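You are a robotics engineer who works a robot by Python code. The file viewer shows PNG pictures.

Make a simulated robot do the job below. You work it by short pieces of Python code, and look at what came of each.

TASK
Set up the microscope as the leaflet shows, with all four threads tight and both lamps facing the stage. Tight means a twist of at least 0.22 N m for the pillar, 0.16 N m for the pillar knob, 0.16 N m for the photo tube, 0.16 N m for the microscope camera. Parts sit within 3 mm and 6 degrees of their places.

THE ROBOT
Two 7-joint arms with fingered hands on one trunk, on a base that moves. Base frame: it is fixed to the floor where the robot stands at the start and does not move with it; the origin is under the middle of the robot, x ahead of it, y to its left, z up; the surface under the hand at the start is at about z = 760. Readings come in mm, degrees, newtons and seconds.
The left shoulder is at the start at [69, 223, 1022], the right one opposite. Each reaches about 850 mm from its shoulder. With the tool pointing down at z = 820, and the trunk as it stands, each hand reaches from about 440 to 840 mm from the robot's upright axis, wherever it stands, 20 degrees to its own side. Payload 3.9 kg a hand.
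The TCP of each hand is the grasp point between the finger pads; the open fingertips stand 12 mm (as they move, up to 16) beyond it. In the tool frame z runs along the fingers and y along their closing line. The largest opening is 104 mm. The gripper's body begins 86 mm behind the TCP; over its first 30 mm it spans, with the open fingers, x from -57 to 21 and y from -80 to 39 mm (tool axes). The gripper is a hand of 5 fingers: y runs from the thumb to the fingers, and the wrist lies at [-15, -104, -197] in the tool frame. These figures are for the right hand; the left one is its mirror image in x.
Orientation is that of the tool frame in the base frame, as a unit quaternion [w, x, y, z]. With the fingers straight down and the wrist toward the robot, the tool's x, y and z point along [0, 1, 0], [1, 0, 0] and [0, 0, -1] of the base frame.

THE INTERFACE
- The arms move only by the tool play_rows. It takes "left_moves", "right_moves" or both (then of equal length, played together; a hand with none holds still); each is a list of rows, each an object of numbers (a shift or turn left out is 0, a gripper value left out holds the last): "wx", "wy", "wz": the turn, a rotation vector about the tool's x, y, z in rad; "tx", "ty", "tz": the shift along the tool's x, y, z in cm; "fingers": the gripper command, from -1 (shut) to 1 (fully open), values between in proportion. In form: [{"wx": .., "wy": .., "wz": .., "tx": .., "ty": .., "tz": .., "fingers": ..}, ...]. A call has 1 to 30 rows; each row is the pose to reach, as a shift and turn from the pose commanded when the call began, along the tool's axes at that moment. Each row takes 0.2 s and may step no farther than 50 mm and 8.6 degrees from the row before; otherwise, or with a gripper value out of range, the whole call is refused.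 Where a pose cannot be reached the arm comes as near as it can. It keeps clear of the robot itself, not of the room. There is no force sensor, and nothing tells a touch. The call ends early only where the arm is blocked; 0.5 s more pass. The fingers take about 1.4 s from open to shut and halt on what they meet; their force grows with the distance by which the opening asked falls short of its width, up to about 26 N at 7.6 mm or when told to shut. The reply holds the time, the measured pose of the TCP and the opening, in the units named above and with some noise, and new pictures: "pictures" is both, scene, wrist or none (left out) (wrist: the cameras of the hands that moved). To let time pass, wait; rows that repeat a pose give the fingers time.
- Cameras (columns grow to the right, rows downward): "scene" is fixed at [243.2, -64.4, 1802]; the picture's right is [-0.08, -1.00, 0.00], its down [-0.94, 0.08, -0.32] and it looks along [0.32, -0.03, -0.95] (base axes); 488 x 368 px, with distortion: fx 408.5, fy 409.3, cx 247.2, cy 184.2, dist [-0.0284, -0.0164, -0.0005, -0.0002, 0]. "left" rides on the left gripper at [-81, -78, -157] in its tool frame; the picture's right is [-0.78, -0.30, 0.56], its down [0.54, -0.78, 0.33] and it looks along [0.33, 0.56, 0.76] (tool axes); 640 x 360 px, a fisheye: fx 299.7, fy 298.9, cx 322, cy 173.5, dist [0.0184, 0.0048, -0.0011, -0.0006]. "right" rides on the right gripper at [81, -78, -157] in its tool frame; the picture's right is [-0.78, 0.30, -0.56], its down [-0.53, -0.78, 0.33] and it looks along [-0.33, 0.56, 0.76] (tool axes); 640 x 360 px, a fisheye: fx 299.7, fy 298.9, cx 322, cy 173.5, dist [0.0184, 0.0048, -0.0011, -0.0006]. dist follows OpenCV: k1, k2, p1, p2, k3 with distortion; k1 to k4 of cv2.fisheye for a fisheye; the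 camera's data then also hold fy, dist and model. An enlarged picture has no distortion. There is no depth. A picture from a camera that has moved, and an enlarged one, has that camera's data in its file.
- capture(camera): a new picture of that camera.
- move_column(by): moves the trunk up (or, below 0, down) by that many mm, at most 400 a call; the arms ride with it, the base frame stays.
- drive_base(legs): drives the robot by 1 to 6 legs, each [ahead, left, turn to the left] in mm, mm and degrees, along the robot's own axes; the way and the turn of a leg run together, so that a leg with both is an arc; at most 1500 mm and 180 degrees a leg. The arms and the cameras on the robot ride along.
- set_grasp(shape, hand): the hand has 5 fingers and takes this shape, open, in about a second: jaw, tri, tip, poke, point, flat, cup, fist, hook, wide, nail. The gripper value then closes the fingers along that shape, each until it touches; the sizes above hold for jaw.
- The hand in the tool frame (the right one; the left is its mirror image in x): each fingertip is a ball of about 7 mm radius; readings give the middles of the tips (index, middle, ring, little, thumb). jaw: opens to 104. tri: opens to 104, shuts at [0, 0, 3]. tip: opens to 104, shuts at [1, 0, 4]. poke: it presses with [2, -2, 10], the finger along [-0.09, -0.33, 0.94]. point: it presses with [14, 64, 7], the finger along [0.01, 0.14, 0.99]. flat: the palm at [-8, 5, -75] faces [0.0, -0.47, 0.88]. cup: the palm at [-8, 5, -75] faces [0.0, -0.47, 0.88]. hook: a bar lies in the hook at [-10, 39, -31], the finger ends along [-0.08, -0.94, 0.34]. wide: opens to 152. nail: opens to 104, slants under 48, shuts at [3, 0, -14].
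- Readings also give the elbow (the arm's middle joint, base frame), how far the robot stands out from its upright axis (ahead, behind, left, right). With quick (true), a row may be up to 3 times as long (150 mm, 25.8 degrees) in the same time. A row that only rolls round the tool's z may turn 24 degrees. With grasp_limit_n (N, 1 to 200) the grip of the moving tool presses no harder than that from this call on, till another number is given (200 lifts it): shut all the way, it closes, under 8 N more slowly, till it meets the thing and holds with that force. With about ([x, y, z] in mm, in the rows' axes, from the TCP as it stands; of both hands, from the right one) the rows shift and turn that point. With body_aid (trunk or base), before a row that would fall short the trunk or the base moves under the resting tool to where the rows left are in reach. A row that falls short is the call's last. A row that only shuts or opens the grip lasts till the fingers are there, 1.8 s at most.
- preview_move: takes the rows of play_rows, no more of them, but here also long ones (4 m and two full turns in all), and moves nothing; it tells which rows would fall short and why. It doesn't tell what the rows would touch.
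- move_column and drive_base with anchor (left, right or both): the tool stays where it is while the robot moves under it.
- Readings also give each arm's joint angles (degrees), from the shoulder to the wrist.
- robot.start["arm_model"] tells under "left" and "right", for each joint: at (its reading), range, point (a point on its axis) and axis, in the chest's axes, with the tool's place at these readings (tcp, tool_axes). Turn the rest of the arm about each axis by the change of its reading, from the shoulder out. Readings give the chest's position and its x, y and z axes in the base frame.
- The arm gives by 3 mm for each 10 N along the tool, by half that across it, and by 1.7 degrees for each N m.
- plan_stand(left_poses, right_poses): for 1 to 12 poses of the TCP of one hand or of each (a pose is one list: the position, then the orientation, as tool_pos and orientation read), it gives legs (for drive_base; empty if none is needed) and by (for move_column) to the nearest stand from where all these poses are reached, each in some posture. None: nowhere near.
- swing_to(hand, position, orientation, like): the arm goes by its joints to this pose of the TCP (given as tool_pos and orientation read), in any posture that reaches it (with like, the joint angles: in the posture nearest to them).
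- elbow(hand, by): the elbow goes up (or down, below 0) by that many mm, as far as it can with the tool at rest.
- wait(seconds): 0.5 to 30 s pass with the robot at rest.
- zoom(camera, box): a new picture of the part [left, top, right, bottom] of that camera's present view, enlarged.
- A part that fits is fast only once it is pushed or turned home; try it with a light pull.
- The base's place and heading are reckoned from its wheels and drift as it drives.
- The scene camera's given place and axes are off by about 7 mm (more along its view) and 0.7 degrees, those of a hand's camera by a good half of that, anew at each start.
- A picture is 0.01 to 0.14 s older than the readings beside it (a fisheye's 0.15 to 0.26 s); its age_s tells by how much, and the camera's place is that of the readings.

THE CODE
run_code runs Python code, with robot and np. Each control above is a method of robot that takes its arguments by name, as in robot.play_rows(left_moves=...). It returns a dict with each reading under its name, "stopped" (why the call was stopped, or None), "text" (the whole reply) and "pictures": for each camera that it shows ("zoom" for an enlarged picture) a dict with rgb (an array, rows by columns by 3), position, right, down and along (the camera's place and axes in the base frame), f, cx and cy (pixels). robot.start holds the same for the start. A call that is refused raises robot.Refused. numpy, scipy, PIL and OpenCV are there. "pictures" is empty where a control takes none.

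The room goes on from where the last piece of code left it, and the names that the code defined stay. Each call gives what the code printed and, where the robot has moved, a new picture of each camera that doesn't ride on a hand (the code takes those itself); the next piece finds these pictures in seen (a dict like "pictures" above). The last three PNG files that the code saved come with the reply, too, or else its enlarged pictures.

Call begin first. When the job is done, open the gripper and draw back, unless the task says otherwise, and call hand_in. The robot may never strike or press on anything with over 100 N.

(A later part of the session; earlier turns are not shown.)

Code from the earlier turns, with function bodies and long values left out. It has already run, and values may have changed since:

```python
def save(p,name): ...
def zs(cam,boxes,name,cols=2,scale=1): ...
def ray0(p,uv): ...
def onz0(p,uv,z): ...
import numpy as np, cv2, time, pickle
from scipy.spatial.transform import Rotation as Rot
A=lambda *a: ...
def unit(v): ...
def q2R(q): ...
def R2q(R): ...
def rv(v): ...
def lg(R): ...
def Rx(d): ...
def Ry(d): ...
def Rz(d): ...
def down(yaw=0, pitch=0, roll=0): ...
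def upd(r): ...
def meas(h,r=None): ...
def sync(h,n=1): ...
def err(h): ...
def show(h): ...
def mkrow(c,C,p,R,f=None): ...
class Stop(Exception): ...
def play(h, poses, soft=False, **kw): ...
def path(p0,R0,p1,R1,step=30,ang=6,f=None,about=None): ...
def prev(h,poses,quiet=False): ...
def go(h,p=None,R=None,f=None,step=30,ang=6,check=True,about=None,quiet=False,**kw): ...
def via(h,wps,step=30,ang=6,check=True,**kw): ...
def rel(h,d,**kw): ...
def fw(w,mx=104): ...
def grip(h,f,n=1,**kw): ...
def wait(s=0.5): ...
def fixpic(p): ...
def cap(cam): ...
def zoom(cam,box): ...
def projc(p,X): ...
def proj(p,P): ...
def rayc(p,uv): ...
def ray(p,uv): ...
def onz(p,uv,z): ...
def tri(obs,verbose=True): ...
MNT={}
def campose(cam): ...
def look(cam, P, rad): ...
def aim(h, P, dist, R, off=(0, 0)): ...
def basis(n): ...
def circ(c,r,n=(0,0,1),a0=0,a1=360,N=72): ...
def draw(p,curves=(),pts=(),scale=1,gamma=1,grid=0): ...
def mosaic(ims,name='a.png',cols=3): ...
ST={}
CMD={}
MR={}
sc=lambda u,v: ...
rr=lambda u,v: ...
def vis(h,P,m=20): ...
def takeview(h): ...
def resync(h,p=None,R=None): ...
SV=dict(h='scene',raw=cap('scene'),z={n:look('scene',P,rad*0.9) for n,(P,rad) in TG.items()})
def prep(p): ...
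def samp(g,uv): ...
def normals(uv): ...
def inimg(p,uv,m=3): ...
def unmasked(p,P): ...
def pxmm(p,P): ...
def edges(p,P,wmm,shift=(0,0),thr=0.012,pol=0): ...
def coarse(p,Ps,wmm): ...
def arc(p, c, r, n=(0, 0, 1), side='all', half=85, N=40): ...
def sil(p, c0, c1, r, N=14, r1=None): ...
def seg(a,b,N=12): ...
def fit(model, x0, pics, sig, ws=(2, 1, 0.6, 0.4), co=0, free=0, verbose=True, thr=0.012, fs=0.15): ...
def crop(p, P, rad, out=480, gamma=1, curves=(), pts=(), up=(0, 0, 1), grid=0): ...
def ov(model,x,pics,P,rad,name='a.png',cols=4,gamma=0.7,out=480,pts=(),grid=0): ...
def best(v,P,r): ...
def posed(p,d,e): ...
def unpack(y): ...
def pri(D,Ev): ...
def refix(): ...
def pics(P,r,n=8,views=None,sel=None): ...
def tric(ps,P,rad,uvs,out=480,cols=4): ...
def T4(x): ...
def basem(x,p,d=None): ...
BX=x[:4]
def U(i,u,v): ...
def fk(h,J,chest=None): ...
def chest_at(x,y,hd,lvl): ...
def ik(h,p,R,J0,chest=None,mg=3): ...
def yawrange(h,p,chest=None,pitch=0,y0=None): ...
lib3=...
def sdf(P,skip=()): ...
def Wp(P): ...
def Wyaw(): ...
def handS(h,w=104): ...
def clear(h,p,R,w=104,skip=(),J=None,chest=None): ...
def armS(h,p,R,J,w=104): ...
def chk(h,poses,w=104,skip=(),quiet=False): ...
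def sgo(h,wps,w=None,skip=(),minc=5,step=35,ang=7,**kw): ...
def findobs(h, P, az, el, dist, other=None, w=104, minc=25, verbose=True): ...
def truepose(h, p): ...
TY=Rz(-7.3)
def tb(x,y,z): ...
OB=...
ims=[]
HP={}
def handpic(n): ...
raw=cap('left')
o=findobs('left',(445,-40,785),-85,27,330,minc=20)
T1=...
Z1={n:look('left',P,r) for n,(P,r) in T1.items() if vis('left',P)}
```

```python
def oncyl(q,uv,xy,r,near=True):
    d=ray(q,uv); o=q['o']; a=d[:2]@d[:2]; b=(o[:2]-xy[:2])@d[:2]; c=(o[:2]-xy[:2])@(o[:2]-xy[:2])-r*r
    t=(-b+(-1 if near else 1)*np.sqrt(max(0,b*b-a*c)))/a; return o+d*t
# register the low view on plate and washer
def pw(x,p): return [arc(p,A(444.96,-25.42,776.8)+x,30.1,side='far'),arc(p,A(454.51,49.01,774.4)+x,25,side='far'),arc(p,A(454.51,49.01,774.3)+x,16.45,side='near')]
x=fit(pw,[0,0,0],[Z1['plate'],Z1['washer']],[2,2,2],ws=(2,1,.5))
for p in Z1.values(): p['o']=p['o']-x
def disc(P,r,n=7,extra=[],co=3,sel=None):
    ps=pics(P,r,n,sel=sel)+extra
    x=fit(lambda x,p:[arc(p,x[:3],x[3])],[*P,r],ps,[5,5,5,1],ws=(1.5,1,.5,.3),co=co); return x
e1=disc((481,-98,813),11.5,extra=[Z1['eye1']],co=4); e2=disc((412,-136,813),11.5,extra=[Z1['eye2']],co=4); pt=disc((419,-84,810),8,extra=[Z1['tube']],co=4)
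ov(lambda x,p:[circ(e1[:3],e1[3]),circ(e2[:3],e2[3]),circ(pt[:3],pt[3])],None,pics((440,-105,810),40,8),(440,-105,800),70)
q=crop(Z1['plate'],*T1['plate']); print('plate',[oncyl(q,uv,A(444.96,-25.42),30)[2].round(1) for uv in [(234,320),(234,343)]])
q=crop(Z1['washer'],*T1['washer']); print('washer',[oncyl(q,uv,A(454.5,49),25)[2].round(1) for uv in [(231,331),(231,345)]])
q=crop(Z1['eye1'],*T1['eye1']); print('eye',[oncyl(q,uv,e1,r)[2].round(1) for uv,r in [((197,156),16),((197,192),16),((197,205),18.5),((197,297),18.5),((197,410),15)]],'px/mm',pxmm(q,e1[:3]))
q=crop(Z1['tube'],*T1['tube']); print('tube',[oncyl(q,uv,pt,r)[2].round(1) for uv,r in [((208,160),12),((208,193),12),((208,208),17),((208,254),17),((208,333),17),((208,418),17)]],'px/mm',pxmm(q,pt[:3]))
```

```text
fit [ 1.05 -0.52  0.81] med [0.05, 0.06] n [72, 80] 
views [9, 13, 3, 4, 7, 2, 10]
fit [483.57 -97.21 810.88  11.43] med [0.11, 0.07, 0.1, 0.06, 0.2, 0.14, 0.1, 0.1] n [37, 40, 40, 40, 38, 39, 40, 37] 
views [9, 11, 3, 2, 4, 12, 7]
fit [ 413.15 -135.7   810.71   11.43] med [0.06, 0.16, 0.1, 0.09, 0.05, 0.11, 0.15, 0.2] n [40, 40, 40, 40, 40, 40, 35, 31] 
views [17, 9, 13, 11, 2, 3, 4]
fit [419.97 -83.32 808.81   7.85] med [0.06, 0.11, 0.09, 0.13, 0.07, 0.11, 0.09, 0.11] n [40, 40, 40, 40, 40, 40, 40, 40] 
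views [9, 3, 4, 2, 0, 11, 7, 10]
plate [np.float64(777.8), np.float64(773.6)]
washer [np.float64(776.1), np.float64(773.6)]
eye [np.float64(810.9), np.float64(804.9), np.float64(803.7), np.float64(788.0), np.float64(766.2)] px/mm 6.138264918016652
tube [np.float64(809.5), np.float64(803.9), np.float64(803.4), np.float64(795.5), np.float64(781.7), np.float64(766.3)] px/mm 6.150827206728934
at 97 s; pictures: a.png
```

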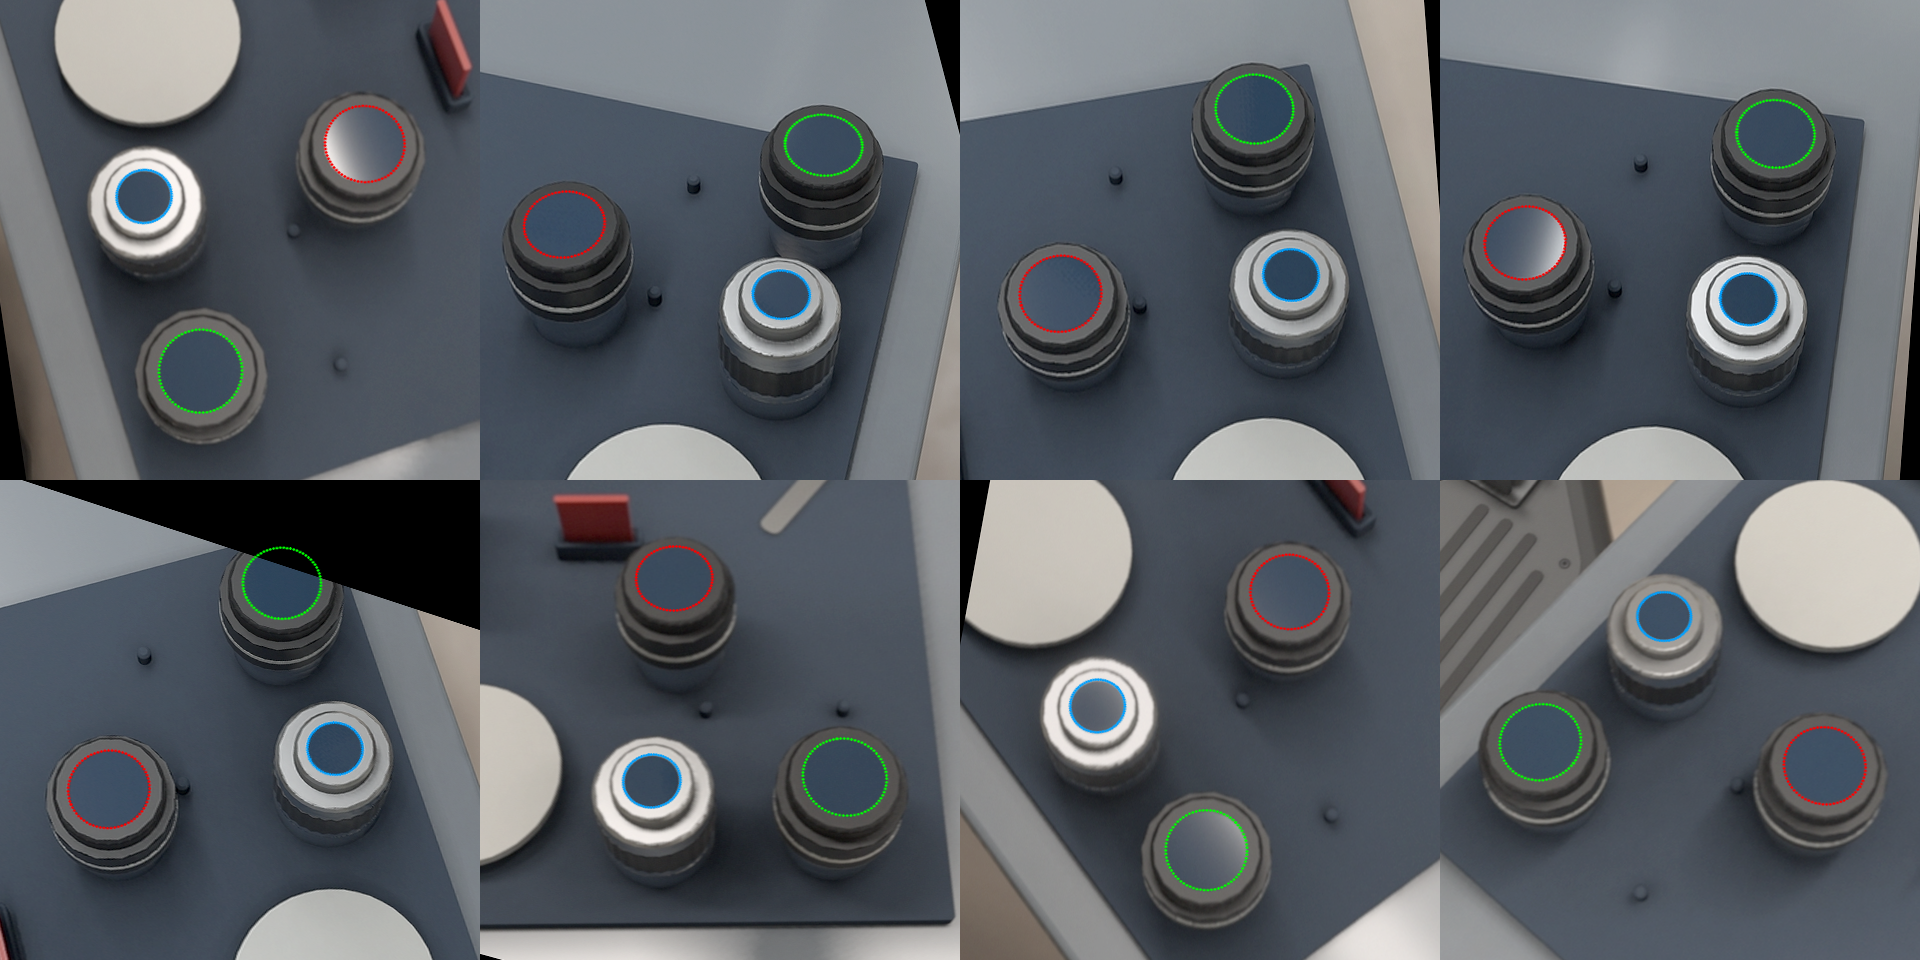

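```python
lib4=r'''
def chain(S,pts,n=3):
    for a,b in zip(pts[:-1],pts[1:]):
        for t in np.linspace(0,1,n,endpoint=False): S.append(A(a)+(A(b)-A(a))*t)
    S.append(A(pts[-1]))
def handS(h,w=104,shape=None):
    shape=shape or ST.get('shape_'+h) or ST['r'][h+'_shape']; g=w/2+7; S=[]
    xs={'tri':(9,-9),'tip':(0.5,None),'nail':(0.5,None)}.get(shape,(6,-11))
    chain(S,[(xs[0],g,4,7),(xs[0],g+8-max(0,w-60)*.25,-7,8),(xs[0]*.6+4,min(48,g*.67+22),-31,9),(10,24,-85,11)])
    if xs[1] is not None: chain(S,[(xs[1],g,4,7),(xs[1],g+9-max(0,w-60)*.1,-9,8),(xs[1],g*.6+30,-34,9),(-9,28,-88,11)])
    else: chain(S,[(-9,-4,-47,7),(-9,5,-29,8),(-9,32,-29,9),(-9,28,-88,11)])
    if shape in('tri','tip','nail'):
        chain(S,[(-25,-7.5,-55,7),(-25,0,-37,8),(-26,27,-34,9),(-27,26,-88,11)]); chain(S,[(-36,-8,-62,7),(-38,0,-48,8),(-42,22,-46,9),(-46,22,-90,11)])
    else:
        chain(S,[(-28,g+1,0,7),(-28,g+9,-12,8),(-28,g*.6+28,-36,9),(-27,26,-88,11)]); chain(S,[(-43,g+2,-12,7),(-43,g+5,-25,8),(-45,g*.6+14,-48,9),(-46,22,-90,11)])
    chain(S,[(0,-g,3,7.5),(0,-(g+11-(w-12)*.17),-15,9),(0,-(33+min(w-12,48)*.25),-48,11),(0,-42,-80,19),(0,-50,-110,24)])
    for a in np.linspace(0,1,4):
        for x in (0,-36): S.append([x,8-58*a,-98-47*a,24])
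    S+=[[-15,-70,-150,42],[-15,-104,-197,52],[86,-86,-168,27],[45,-80,-165,14]]
    S=np.array(S,float)
    if h=='left': S[:,0]*=-1
    return S
def camtool(h,p):
    R=p['R']@MR[h].T; return p['o']-R@MNT[h],R
def yawscan(h,p,w,skip,yaws=range(-60,121,10),pitch=0,roll=0,shape=None):
    ST['shape_'+h]=shape
    print([(y,)+clear(h,A(p),down(y,pitch,roll),w,skip)[:2] for y in yaws]); ST['shape_'+h]=None
'''
open('lib4.py','w').write(lib4); exec(lib4)
OB['table']=('box',A(390,47,712)+TY@A(400,0,0),TY,A(400,2000,53))
OB.update(eye1=('cyl',483.6,-97.2,18.5,811),eye2=('cyl',413.2,-135.7,18.5,811),tube=('cyl',420,-83.3,17,809))
yawscan('right',(445,-25.4,779),72,('plate','table'))
sgo('left',[(CMD['left'][0]+A(0,50,20),None)])
sgo('right',[((450,-60,900),down(10)),((445,-25.4,830),None)],w=104,minc=0)
grip('right',fw(73))
```

```text
[(-60, -0.8, 'eye1'), (-50, -2.0, 'eye1'), (-40, 1.8, 'eye1'), (-30, 9.0, 'tube'), (-20, 9.6, 'cam'), (-10, 5.6, 'cam'), (0, 5.6, 'cam'), (10, -1.7, 'cam'), (20, -0.4, 'cam'), (30, 3.5, 'cam'), (40, 4.1, 'tube'), (50, -2.4, 'tube'), (60, -6.8, 'tube'), (70, -7.5, 'tube'), (80, -4.2, 'tube'), (90, -1.6, 'washer'), (100, -1.3, 'washer'), (110, 1.7, 'washer'), (120, 7.4, 'washer')]
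clearance (75.9, 'carrtop', 40, 0, 2)
left pos [515.6 138.6 926.9] err [-0.5  0.3 -1. ] rot [-0.19  0.12 -0.31] w 103.8 J [39.1, 40.0, -26.8, 99.4, 95.0, -71.0, -120.3]
clearance (6.7, 'cam', 10, 11, 12)
right pos [444.7 -24.  829.7] err [-0.3  1.4 -0.3] rot [ 0.06  0.25 -0.02] w 103.1 J [59.3, 26.7, -76.1, 114.0, 26.7, -86.4, 69.6]
right width 73.9 tips [[8.8, 43.4, 3.3], [-8.3, 43.0, 3.9], [-24.7, -7.5, -55.0], [-35.7, -8.4, -61.6], [-0.2, -42.9, 3.4]]
at 103 s; pictures: scene
```

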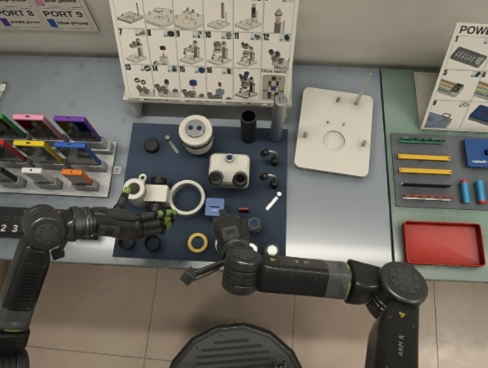

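```python
sgo('right',[((445,-25.4,830),down(-17)),((445,-25.4,795),None)],skip=('plate',),minc=3)
def platem(x,p): return [arc(p,x[:3],30.1,side='far',half=110)]
def tipsov(h,pp=None,R=None):
    if pp is None: pp,R=meas(h)
    tips=A(ST['r'][h+'_fingertips'])@R.T+pp
    return lambda x,p:[circ(t,7,unit(t-p['o']),N=16) for t in tips[[0,1,4]]]
wait(0.5)
pr=look('right',(445,-25.4,777),50); pl=look('left',(445,-25.4,785),60)
x=fit(platem,[445,-25.4,777],[pr],[3,3,0.3],ws=(2,1,.5)); ct,cR=camtool('right',pr); print('tool by cam',ct,'plate - tool',x-ct,'meas',meas('right')[0])
ov(lambda x,p:platem(x,p)+tipsov('right')(x,p),x,[pr,pl],(445,-25.4,785),60,out=640)
```

```text
clearance (8.6, 'cam', 4, 4, 5)
right pos [445.7 -25.6 794.4] err [ 0.7 -0.2 -0.6] rot [-0.02 -0.16  0.01] w 71.6 J [54.8, 18.0, -77.5, 106.2, 17.1, -101.7, 91.6]
fit [443.85 -26.   776.91] med [0.04] n [40] 
tool by cam [443.8456 -27.0316 795.2652] plate - tool [  0.0031   1.0335 -18.3547] meas [445.5 -25.3 794.6]
at 105 s; pictures: scene, a.png
```

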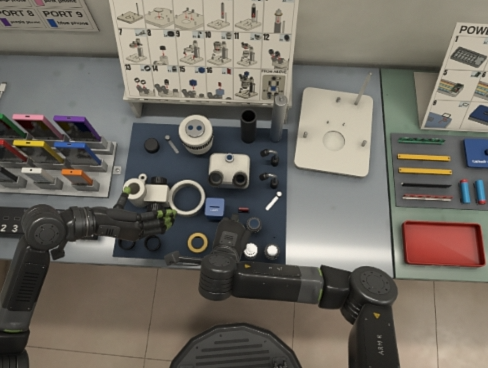

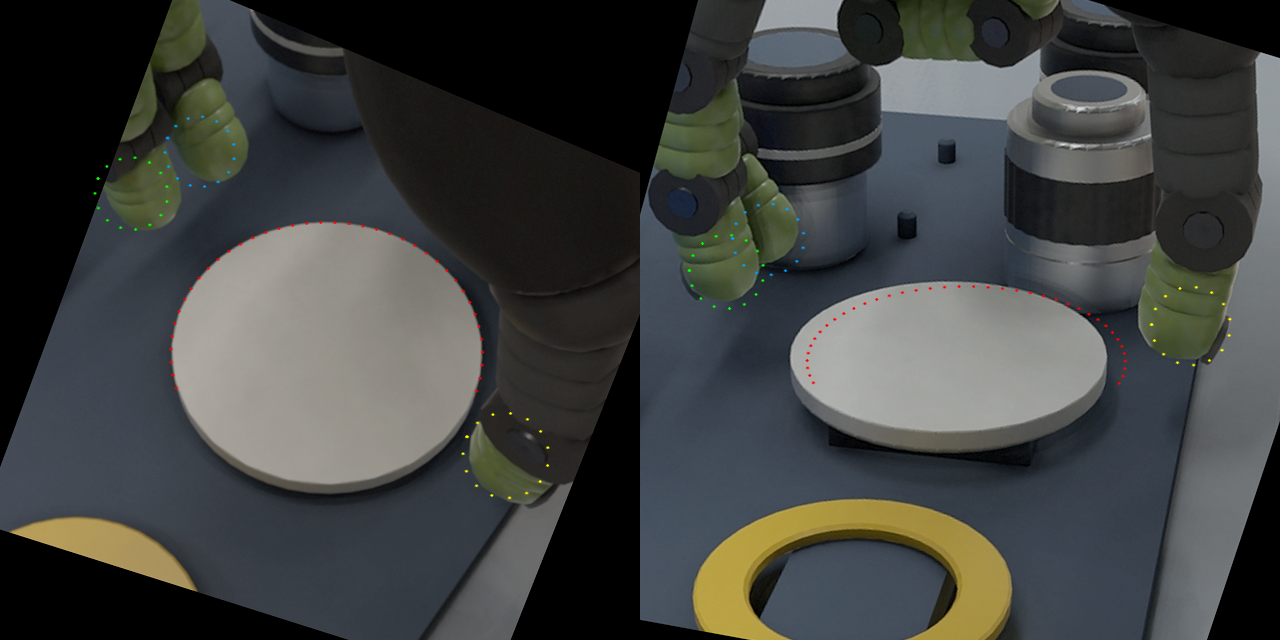

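```python
go('right',(445,-24.8,779),step=8)
wait(0.5); a=look('left',(446,-25.4,778),50)
grip('right',-1,n=3,grasp_limit_n=6); show('right')
b=look('left',(446,-25.4,778),50); c=look('right',(445,-25.4,777),50)
mosaic([draw(crop(p,(446,-25.4,778),50,640),gamma=0.7) for p in (a,b,c)])
```

```text
right pos [444.7 -23.8 779.8] err [-0.3  1.   0.8] rot [-0.09 -0.07  0.01] w 71.6 J [53.5, 17.6, -78.4, 104.3, 15.5, -99.8, 91.9]
right width 53.8 tips [[7.9, 32.8, 3.7], [-8.2, 34.5, 4.1], [-24.7, -7.3, -60.6], [-35.4, -7.3, -66.3], [0.2, -34.5, 3.1]]
right pos [445.1 -23.9 780. ] err [0.1 0.9 1. ] rot [-0.12 -0.23  0.01] w 53.8 J [53.5, 17.6, -78.4, 104.3, 15.5, -99.8, 91.9]
at 108 s; pictures: scene, a.png
```

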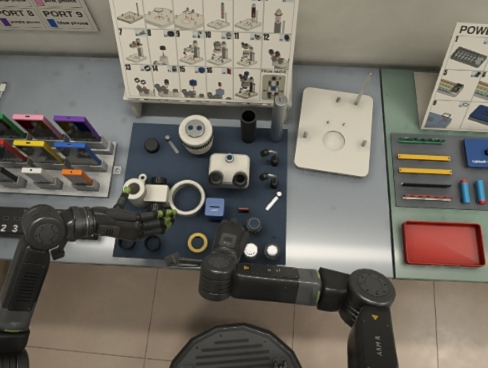

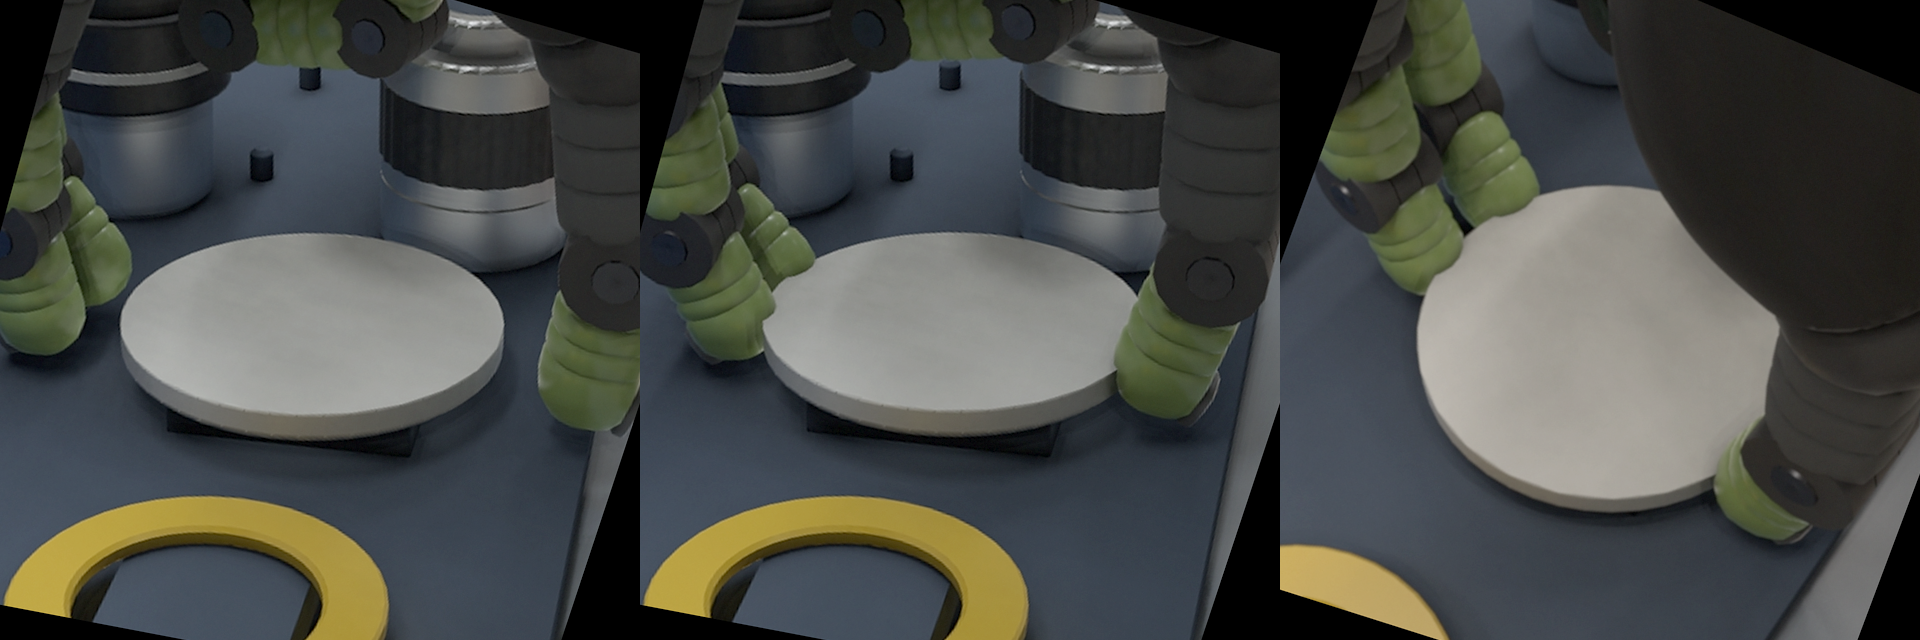

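```python
rel('right',(0,0,20),step=6); del OB['plate']
sgo('right',[((450,-25,900),None),((460,-250,900),down(0))],step=25,minc=3)
for z in (0,150,300): print(z,onz(SV['raw'],(238,324),z),onz(SV['raw'],(172,364),z),onz(SV['raw'],(300,364),z))
o=findobs('left',(350,-300,400),-80,45,780)
sgo('left',[(CMD['left'][0]+A(0,0,60),None),o],minc=15)
wait(0.5); p=cap('left'); ST['under']=p
mosaic([draw(p,scale=2,gamma=0.7,grid=50,curves=[circ((0,0,0),270),circ((170,-120,0),270)])],'a.png')
pr=look('right',CMD['right'][0],50); mosaic([pr],'b.png')
```

```text
right pos [443.5 -25.  798.8] err [-1.5 -0.2 -0.2] rot [-0.09 -0.07  0.01] w 53.3 J [54.6, 17.7, -76.9, 106.4, 16.9, -102.3, 91.0]
clearance (16.7, 'cam', 3, 0, 15)
right pos [ 460.2 -250.   899.9] err [ 0.2  0.  -0.1] rot [-0.08 -0.24 -0.16] w 53.6 J [57.9, 61.7, -59.5, 123.2, 44.7, -76.8, 58.0]
0 [253.8584 -21.524    0.    ] [119.8772 258.446    0.    ] [  78.0069 -261.8255    0.    ]
150 [253.1323 -24.9069 150.    ] [130.3068 231.7519 150.    ] [  91.9227 -245.2002  150.    ]
300 [252.4063 -28.2898 300.    ] [140.7365 205.0579 300.    ] [ 105.8386 -228.5749  300.    ]
obs [347. 131. 825.] ((71.6, 'table', 20), 284, array([ 12.,  49., -25., 112., 101., -56., -48.]), (110, 30)) 51
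clearance (64.9, 'table', 40, 12, 15)
left pos [346.1 131.2 825.7] err [-0.6  0.5  0.6] rot [-0.07 -0.05 -0.02] w 103.8 J [12.2, 50.1, -25.3, 112.7, 101.5, -55.5, -48.2]
at 117 s; pictures: scene, a.png, b.png
```

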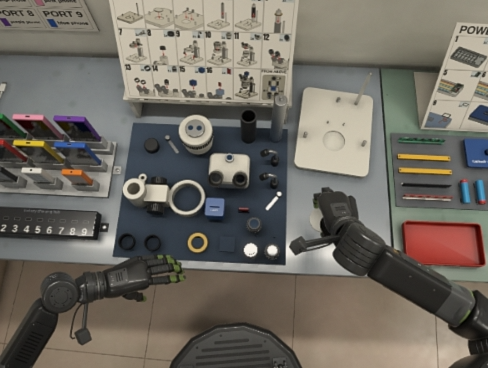

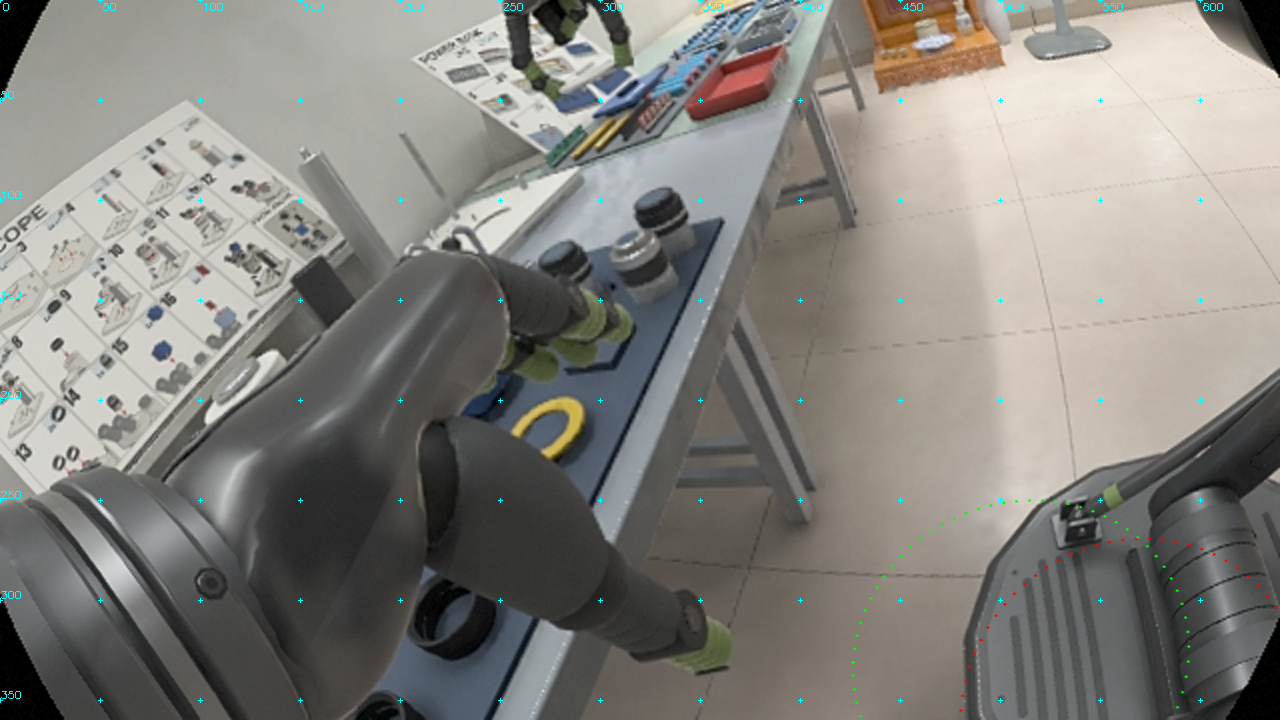

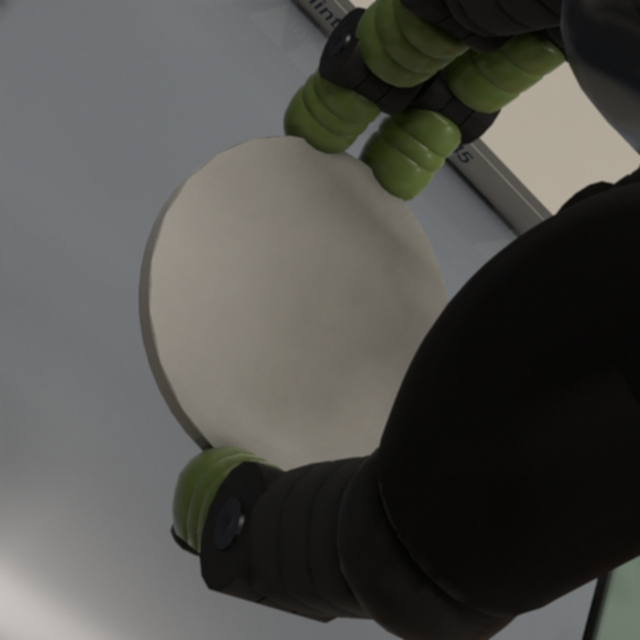

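```python
p=ST['under']
legs=[onz(p,A(uv)/2,0) for uv in [(788,521),(811,521),(815,490)]]; print(legs)
print([np.linalg.norm(l[:2]-A(160,-110)) for l in legs])
sgo('left',[(CMD['left'][0]+A(0,30,100),None),((420,220,1020),down(-40,15))],minc=15)
```

```text
[array([ 575.8909, -419.4419,    0.    ]), array([ 528.7701, -412.9185,    0.    ]), array([ 523.7951, -487.323 ,    0.    ])]
[np.float64(518.3816214464607), np.float64(477.2326829223543), np.float64(524.1368803058558)]
clearance (97.5, 'table', 40, 0, 9)
left pos [ 421.4  220.9 1019.8] err [ 1.4  0.9 -0.2] rot [ 0.03  0.03 -0.02] w 103.8 J [38.2, 67.2, -19.4, 129.0, 78.4, -63.8, 8.8]
at 119 s; pictures: scene
```

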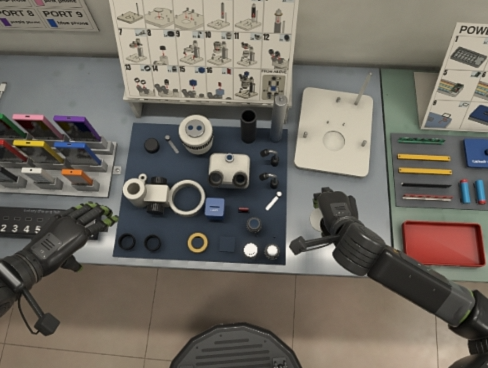

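```python
def basepose():
    x,y,h=ST['r']['robot x, y, heading']; return A(x,y,0),Rz(h)
def drive(legs,**kw):
    t0,R0=basepose(); r=upd(robot.drive_base(legs=legs,**kw)); 
    if r['stopped']: print('STOPPED',r['stopped'])
    wait(1.0); t1,R1=basepose(); print('robot',ST['r']['robot x, y, heading'],'chest',ST['r']['chest position'],'out',ST['r']['stands out'])
    for h in CMD:
        c,C=CMD[h]; CMD[h]=(R1@R0.T@(c-t0)+t1,R1@R0.T@C); show(h)
    return r
r=drive([[170,-130,0]]); print(r['text'][:200])
o=findobs('left',(704,-336,790),-50,35,330)
```

```text
robot [167.0, -128.7, 0.1] chest [153.6, -130.6, 1155.4] out [528.0, 384.0, 602.0, 577.0]
left pos [ 586.9   91.2 1019.7] err [-0.2 -2.5 -0.3] rot [ 0.    0.05 -0.07] w 103.8 J [38.2, 67.2, -19.3, 129.0, 78.4, -63.8, 8.7]
right pos [ 628.7 -378.4  901.4] err [-0.9 -2.3  1.4] rot [-0.08  0.08  0.02] w 53.1 J [58.1, 61.3, -59.5, 123.0, 44.9, -77.2, 57.8]
t: 121.5
left_tool_pos: [588.5, 90.3, 1019.5]
left_orientation: [0.118, 0.898, 0.421, 0.055]
left_gripper_width: 103.8
left_shape: jaw
left_fingertips: [[-5.8, 58.4, 2.5], [11.3, 58.9, 3.3], [27.5, 60
obs [ 684. -225.  914.] ((25.0, 'pillar', 54), 72, array([ 50.,  19., -55.,  96.,  56., -39., -25.]), (110, 30)) 7
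at 123 s; pictures: scene
```

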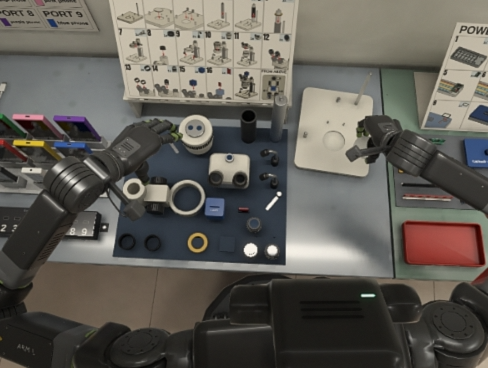

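```python
yawscan('right',(704,-336,792),73,('stand',),yaws=range(-20,100,10))
for az,el,d in [(-50,30,420),(-40,30,380),(-40,25,380),(-35,20,360)]:
    print(az,el,d); o=findobs('left',(704,-336,790),az,el,d,other=[(A(704,-336,790),down(40)),(A(704,-336,850),down(40))],minc=35)
```

```text
[(-20, 1.7, 'cpR'), (-10, 2.9, 'cpL'), (0, 1.1, 'cpL'), (10, 3.3, 'cpL'), (20, 0.3, 'cpL'), (30, 3.9, 'cpL'), (40, 10.9, 'cpL'), (50, 16.0, 'table'), (60, 16.0, 'table'), (70, 16.0, 'table'), (80, 14.5, 'pinL'), (90, 14.2, 'pinL')]
-50 30 420
obs [ 625. -162.  953.] ((57.1, 'pillar', 30), 86, array([ 43.,  32., -49., 116.,  58., -40., -26.]), (110, 30)) 26
-40 30 380
obs [ 624. -190.  923.] ((40.4, 'pillar', 30), 73, array([ 35.,  24., -50., 118.,  24., -42.,   4.]), (110, 30)) 15
-40 25 380
obs [ 626. -156.  921.] ((58.9, 'tubes', 40), 71, array([ 53.,  23., -70., 122.,  11., -73., -13.]), (50, -90)) 16
-35 20 360
obs [ 617. -172.  904.] ((43.1, 'tubes', 40), 57, array([ 49.,  19., -76., 121.,  -4., -74.,  -8.]), (50, -90)) 7
at 123 s; pictures: none, as the robot has not moved
```

```python
sgo('right',[((690,-345,850),down(55))])
o=findobs('left',(704,-336,790),-48,29,420,other=[(A(704,-336,790),down(55)),(A(704,-336,850),down(55))],minc=40)
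sgo('left',[(o[0]+A(-30,40,60),o[1]),o],minc=25)
wait(0.5)
BW=BX.copy()
def reloc(ps,co=6,setW=True):
    x=fit(lambda x,p:basem(x,p),BX,ps,[10,10,1.0,1],ws=(2,1.2,.7,.5),co=co); return x
def setbase(x):
    global BX
    BX=A(x); R=Rz(BX[3]-BW[3]); t=BX[:3]-R@BW[:3]; t[2]=0; ST['W']=(R,t); ST['Wfix']=(R,t); ST['scene']=fixpic(dict(SV['raw']))
def Bp_(a,b,c=0): return BX[:3]+Rz(BX[3])@A(a,b,c)
pl=look('left',Bp_(30,0),120); pr=look('right',Bp_(10,0),110)
xl=reloc([pl]); xr=reloc([pr]); print(BX)
mosaic([draw(crop(p,Bp_(20,0),130,640),basem(x,p),gamma=0.8) for p,x in ((pl,xl),(pr,xr))])
```

```text
clearance (51.3, 'pinR', 40, 7, 8)
right pos [ 689.9 -347.2  850.5] err [-0.1 -2.2  0.5] rot [-0.11  0.03 -0.02] w 52.9 J [60.4, 51.8, -61.7, 91.7, 84.6, -57.5, -23.9]
obs [ 618. -161.  949.] ((54.1, 'tubes', 40), 115, array([ 40.,  32., -49., 119.,  51., -39., -20.]), (110, 30)) 25
clearance (54.2, 'tubes', 40, 9, 10)
left pos [ 618.1 -161.6  948.6] err [ 0.  -0.7  0. ] rot [ 0.06 -0.11  0.05] w 103.8 J [38.6, 31.4, -46.6, 119.8, 50.7, -40.5, -21.6]
fit [ 706.08 -334.01  781.71  -13.64] med [0.08] n [192] 
fit [ 702.67 -335.22  779.88  -13.64] med [0.04] n [82] 
[ 704.3109 -336.3528  780.971   -13.7422]
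at 129 s; pictures: scene, a.png
```

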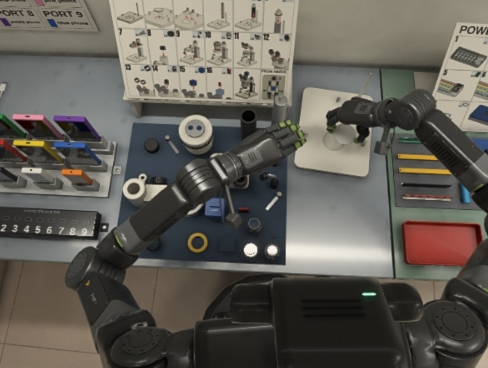

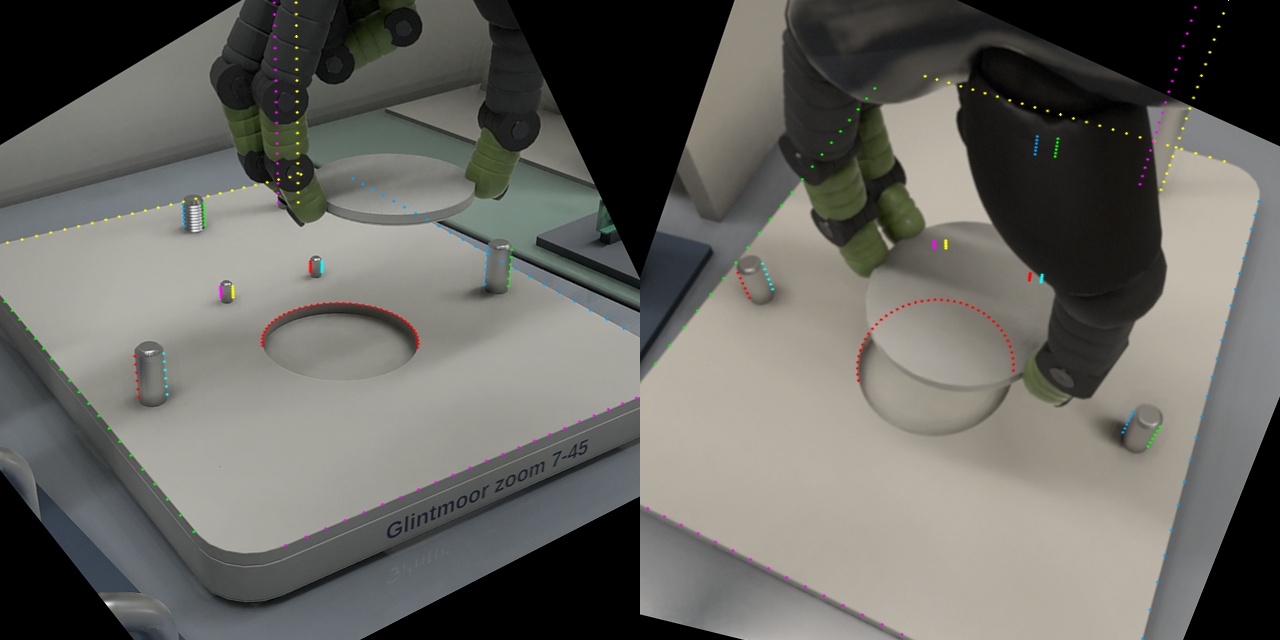

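```python
setbase([704.4,-334.6,781,-13.64])
def reg(p,model=None,others=(),co=4,sig=(2,2,2,.08,.08,.08),c=None,verbose=True,ws=(1.5,1,.6,.4)):
    # move the camera so that the known model fits
    model=model or (lambda q:basem(BX,q)); c=BX[:3] if c is None else A(c)
    def m(x,q):
        R=rv(np.radians(x[3:])); qq=dict(q); qq['o']=R.T@(q['o']-c-x[:3])+c
        return [(P-c)@R.T+c+x[:3] for P in model(qq)]
    x=fit(m,np.zeros(6),[p],sig,ws=ws,co=co,verbose=verbose); R=rv(np.radians(x[3:]))
    for q in (p,)+tuple(others): q['o']=R.T@(q['o']-c-x[:3])+c; q['R']=R.T@q['R']
    return x
def nrm(a,b): return unit([np.tan(np.radians(a)),np.tan(np.radians(b)),1])
go('right',(704,-332.5,800),step=15); wait(0.5)
def two(P,rad,lc='left',rc='right'):
    a=look(lc,Bp_(30,0),120); b=look(lc,P,rad); reg(a,others=(b,))
    c=look(rc,Bp_(10,0),110); d=look(rc,P,rad); reg(c,others=(d,))
    return b,d
pl,pr=two(Bp_(0,0,10),45)
def platem(x,p):
    n=nrm(x[3],x[4]); return [arc(p,x[:3],30.05,n,'all',N=60),arc(p,x[:3]-4*n,30.05,n,'near',70)]
x=fit(platem,[*(meas('right')[0]-A(0,0,2.5)),0,0],[pl,pr],[3,3,3,3,3],ws=(2,1,.6,.4),co=3,thr=0.008); print(x[:3]-BX[:3])
ov(lambda x,p:platem(x,p)+[circ(BX[:3],30.5)],x,[pl,pr],Bp_(0,0,10),45,out=800,gamma=1)
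```

```text
right pos [ 705.5 -334.7  801.2] err [ 1.5 -2.2  1.2] rot [ 0.03  0.11 -0.02] w 53.0 J [58.3, 47.0, -64.8, 84.9, 83.3, -52.4, -27.2]
fit [ 1.8   0.37  0.63  0.04 -0.05 -0.  ] med [0.09] n [138] 
fit [-0.38 -0.16  0.22  0.03  0.01  0.02] med [0.09] n [98] 
fit [ 706.82 -335.49  796.2     0.37    0.  ] med [0.06, 0.03] n [85, 66] 
[ 2.4169 -0.8862 15.1982]
at 131 s; pictures: scene, a.png
```

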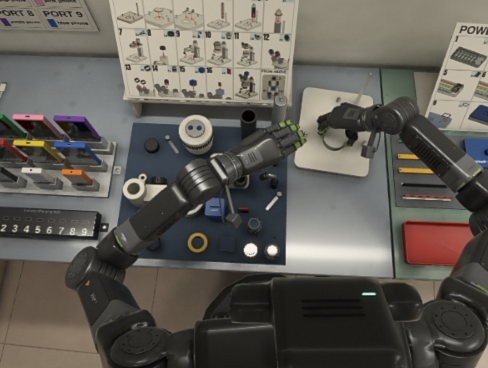

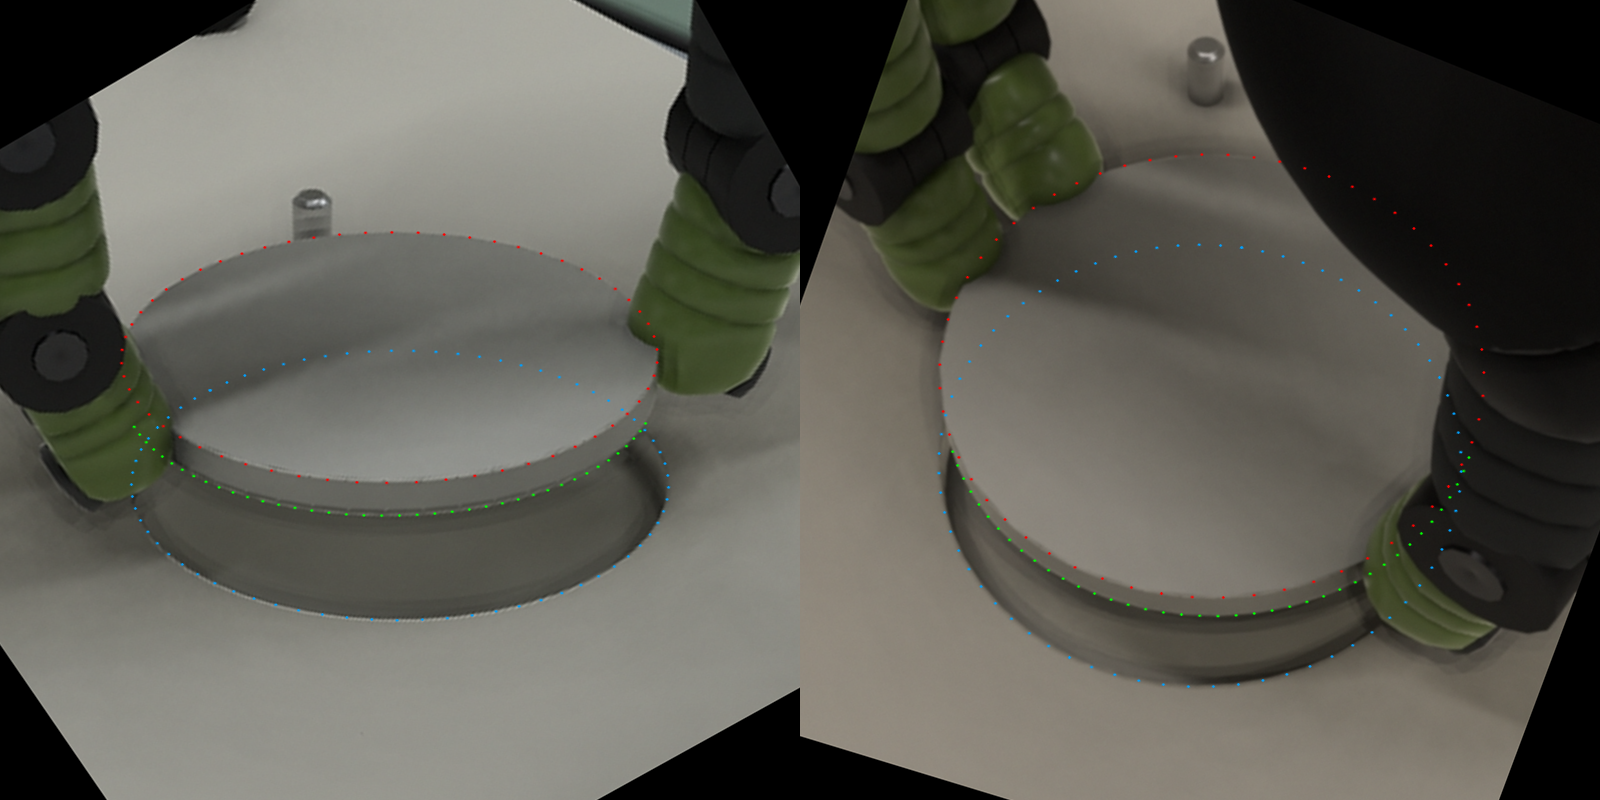

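```python
for k,dz in enumerate((-4.5,-1,0)):
    d=np.r_[BX[:2]-x[:2],dz]
    if k==2 and np.linalg.norm(d)<0.25: break
    rel('right',d,step=3); wait(0.5); pl,pr=two(Bp_(0,0,8),45)
    x=fit(platem,x+np.r_[d,0,0],[pl,pr],[2,2,2,2,2],ws=(1.5,1,.6,.4),thr=0.008); print('offset',x[:3]-BX[:3])
ov(lambda x,p:platem(x,p)+[circ(BX[:3],30.5)],x,[pl,pr],Bp_(0,0,8),45,out=800,gamma=1)
```

```text
right pos [ 701.2 -334.3  796.3] err [-0.4 -2.7  0.8] rot [-0.03 -0.11 -0.02] w 53.0 J [57.7, 47.2, -64.9, 85.4, 82.8, -51.8, -26.9]
fit [ 1.63  0.48  0.79  0.04 -0.06 -0.01] med [0.11] n [144] 
fit [-0.34 -0.11 -0.02  0.03  0.    0.02] med [0.07] n [89] 
fit [ 703.95 -334.2   791.75    0.41   -0.07] med [0.07, 0.03] n [83, 70] 
offset [-0.4476  0.3995 10.7525]
right pos [ 702.6 -334.   794.6] err [ 0.6 -2.   0.1] rot [ 0.03  0.11 -0.02] w 53.0 J [57.6, 47.1, -64.8, 85.0, 83.0, -51.8, -27.3]
fit [ 1.76  0.42  0.69  0.03 -0.05 -0.01] med [0.1] n [141] 
fit [-0.84 -0.63  0.91  0.03  0.01  0.06] med [0.11] n [102] 
fit [ 704.48 -335.51  791.32    0.4    -0.1 ] med [0.06, 0.03] n [84, 65] 
offset [ 0.085  -0.9059 10.3159]
right pos [ 703.2 -333.8  795.8] err [ 1.3 -2.7  1.3] rot [ 0.03  0.11 -0.02] w 53.0 J [57.6, 47.0, -64.9, 85.0, 82.8, -51.8, -27.1]
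fit [ 1.73  0.41  0.71  0.04 -0.05 -0.01] med [0.11] n [140] 
fit [-1.45 -1.02  1.45  0.03  0.01  0.05] med [0.09] n [87] 
fit [ 704.4  -334.22  791.06    0.38   -0.05] med [0.07, 0.04] n [84, 69] 
offset [-0.0045  0.383  10.0604]
at 135 s; pictures: scene, a.png
```

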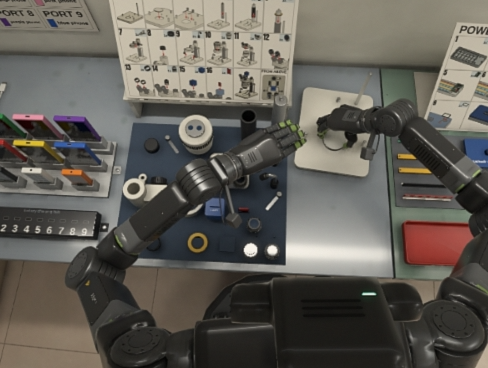

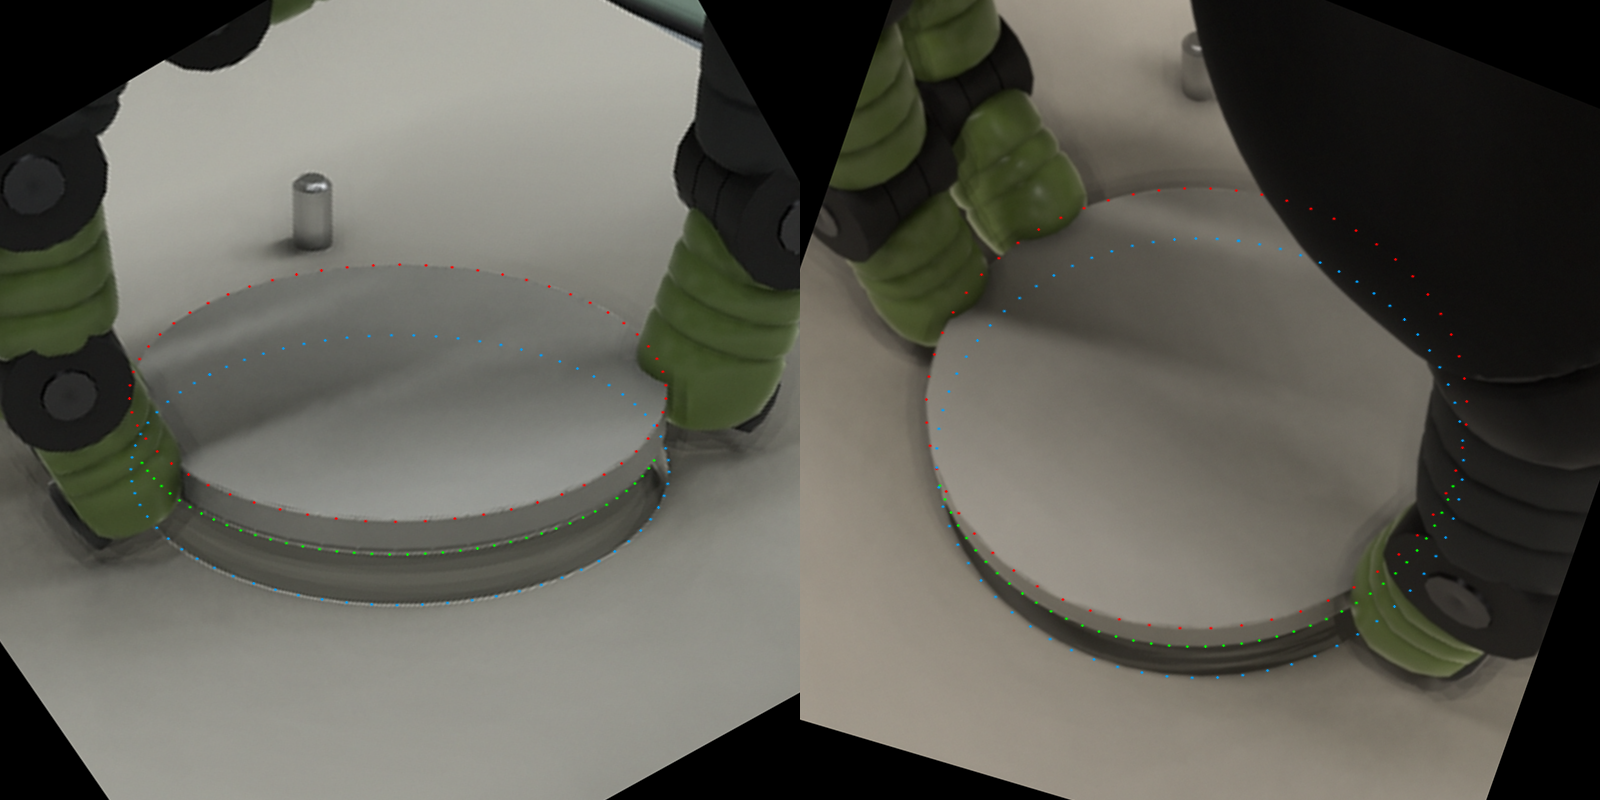

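```python
for k in range(5):
    d=np.r_[(BX[:2]-x[:2])*0.7,(789.4-x[2])*0.8]
    rel('right',d,step=3); wait(0.5); pl,pr=two(Bp_(0,0,8),45)
    x=fit(platem,x+np.r_[d,0,0],[pl,pr],[2,2,2,2,2],ws=(1.5,1,.6,.4),thr=0.008); print('offset',x[:3]-BX[:3])
    if np.linalg.norm(x[:2]-BX[:2])<0.4: break
a=crop(pl,Bp_(0,0,8),45,640)
if np.linalg.norm(x[:2]-BX[:2])<0.5:
    grip('right',fw(70),n=2); wait(0.5)
    b=look('left',Bp_(0,0,8),45); rel('right',(0,0,30)); c=look('right',Bp_(0,0,0),45)
    mosaic([a,crop(b,Bp_(0,0,8),45,640),crop(c,Bp_(0,0,0),45,640)])
```

```text
right pos [ 702.1 -334.   793.9] err [ 0.2 -2.6  0.7] rot [ 0.03  0.11 -0.02] w 53.0 J [57.6, 47.0, -64.9, 85.0, 82.8, -51.7, -27.1]
fit [ 1.88  0.43  0.7   0.04 -0.05 -0.01] med [0.1] n [134] 
fit [-0.87 -1.45  0.71  0.03 -0.01 -0.06] med [0.08] n [86] 
fit [ 704.35 -334.07  790.41    0.33    0.01] med [0.07, 0.04] n [84, 68] 
offset [-0.0504  0.5256  9.4116]
right pos [ 702.3 -334.1  793.6] err [ 0.3 -2.4  1.2] rot [-0.03 -0.11 -0.02] w 53.0 J [57.5, 47.0, -64.8, 84.9, 82.9, -51.6, -27.3]
fit [ 1.8   0.37  0.54  0.04 -0.05 -0.01] med [0.09] n [133] 
fit [-1.   -0.03 -0.27  0.03  0.    0.02] med [0.07] n [87] 
fit [ 704.46 -334.23  790.05   -0.31    0.19] med [0.06, 0.03] n [83, 69] 
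offset [0.0555 0.3673 9.0478]
right width 71.1 tips [[9.1, 41.4, 4.1], [-9.3, 45.2, 4.6], [-24.6, -5.8, -58.0], [-35.4, -7.8, -62.1], [0.0, -43.1, 3.1]]
right pos [ 703.  -333.6  823.3] err [ 1.  -1.9  0.9] rot [ 0.    0.   -0.02] w 69.4 J [59.9, 47.9, -63.8, 87.2, 83.2, -54.9, -25.0]
at 140 s; pictures: scene, a.png
```

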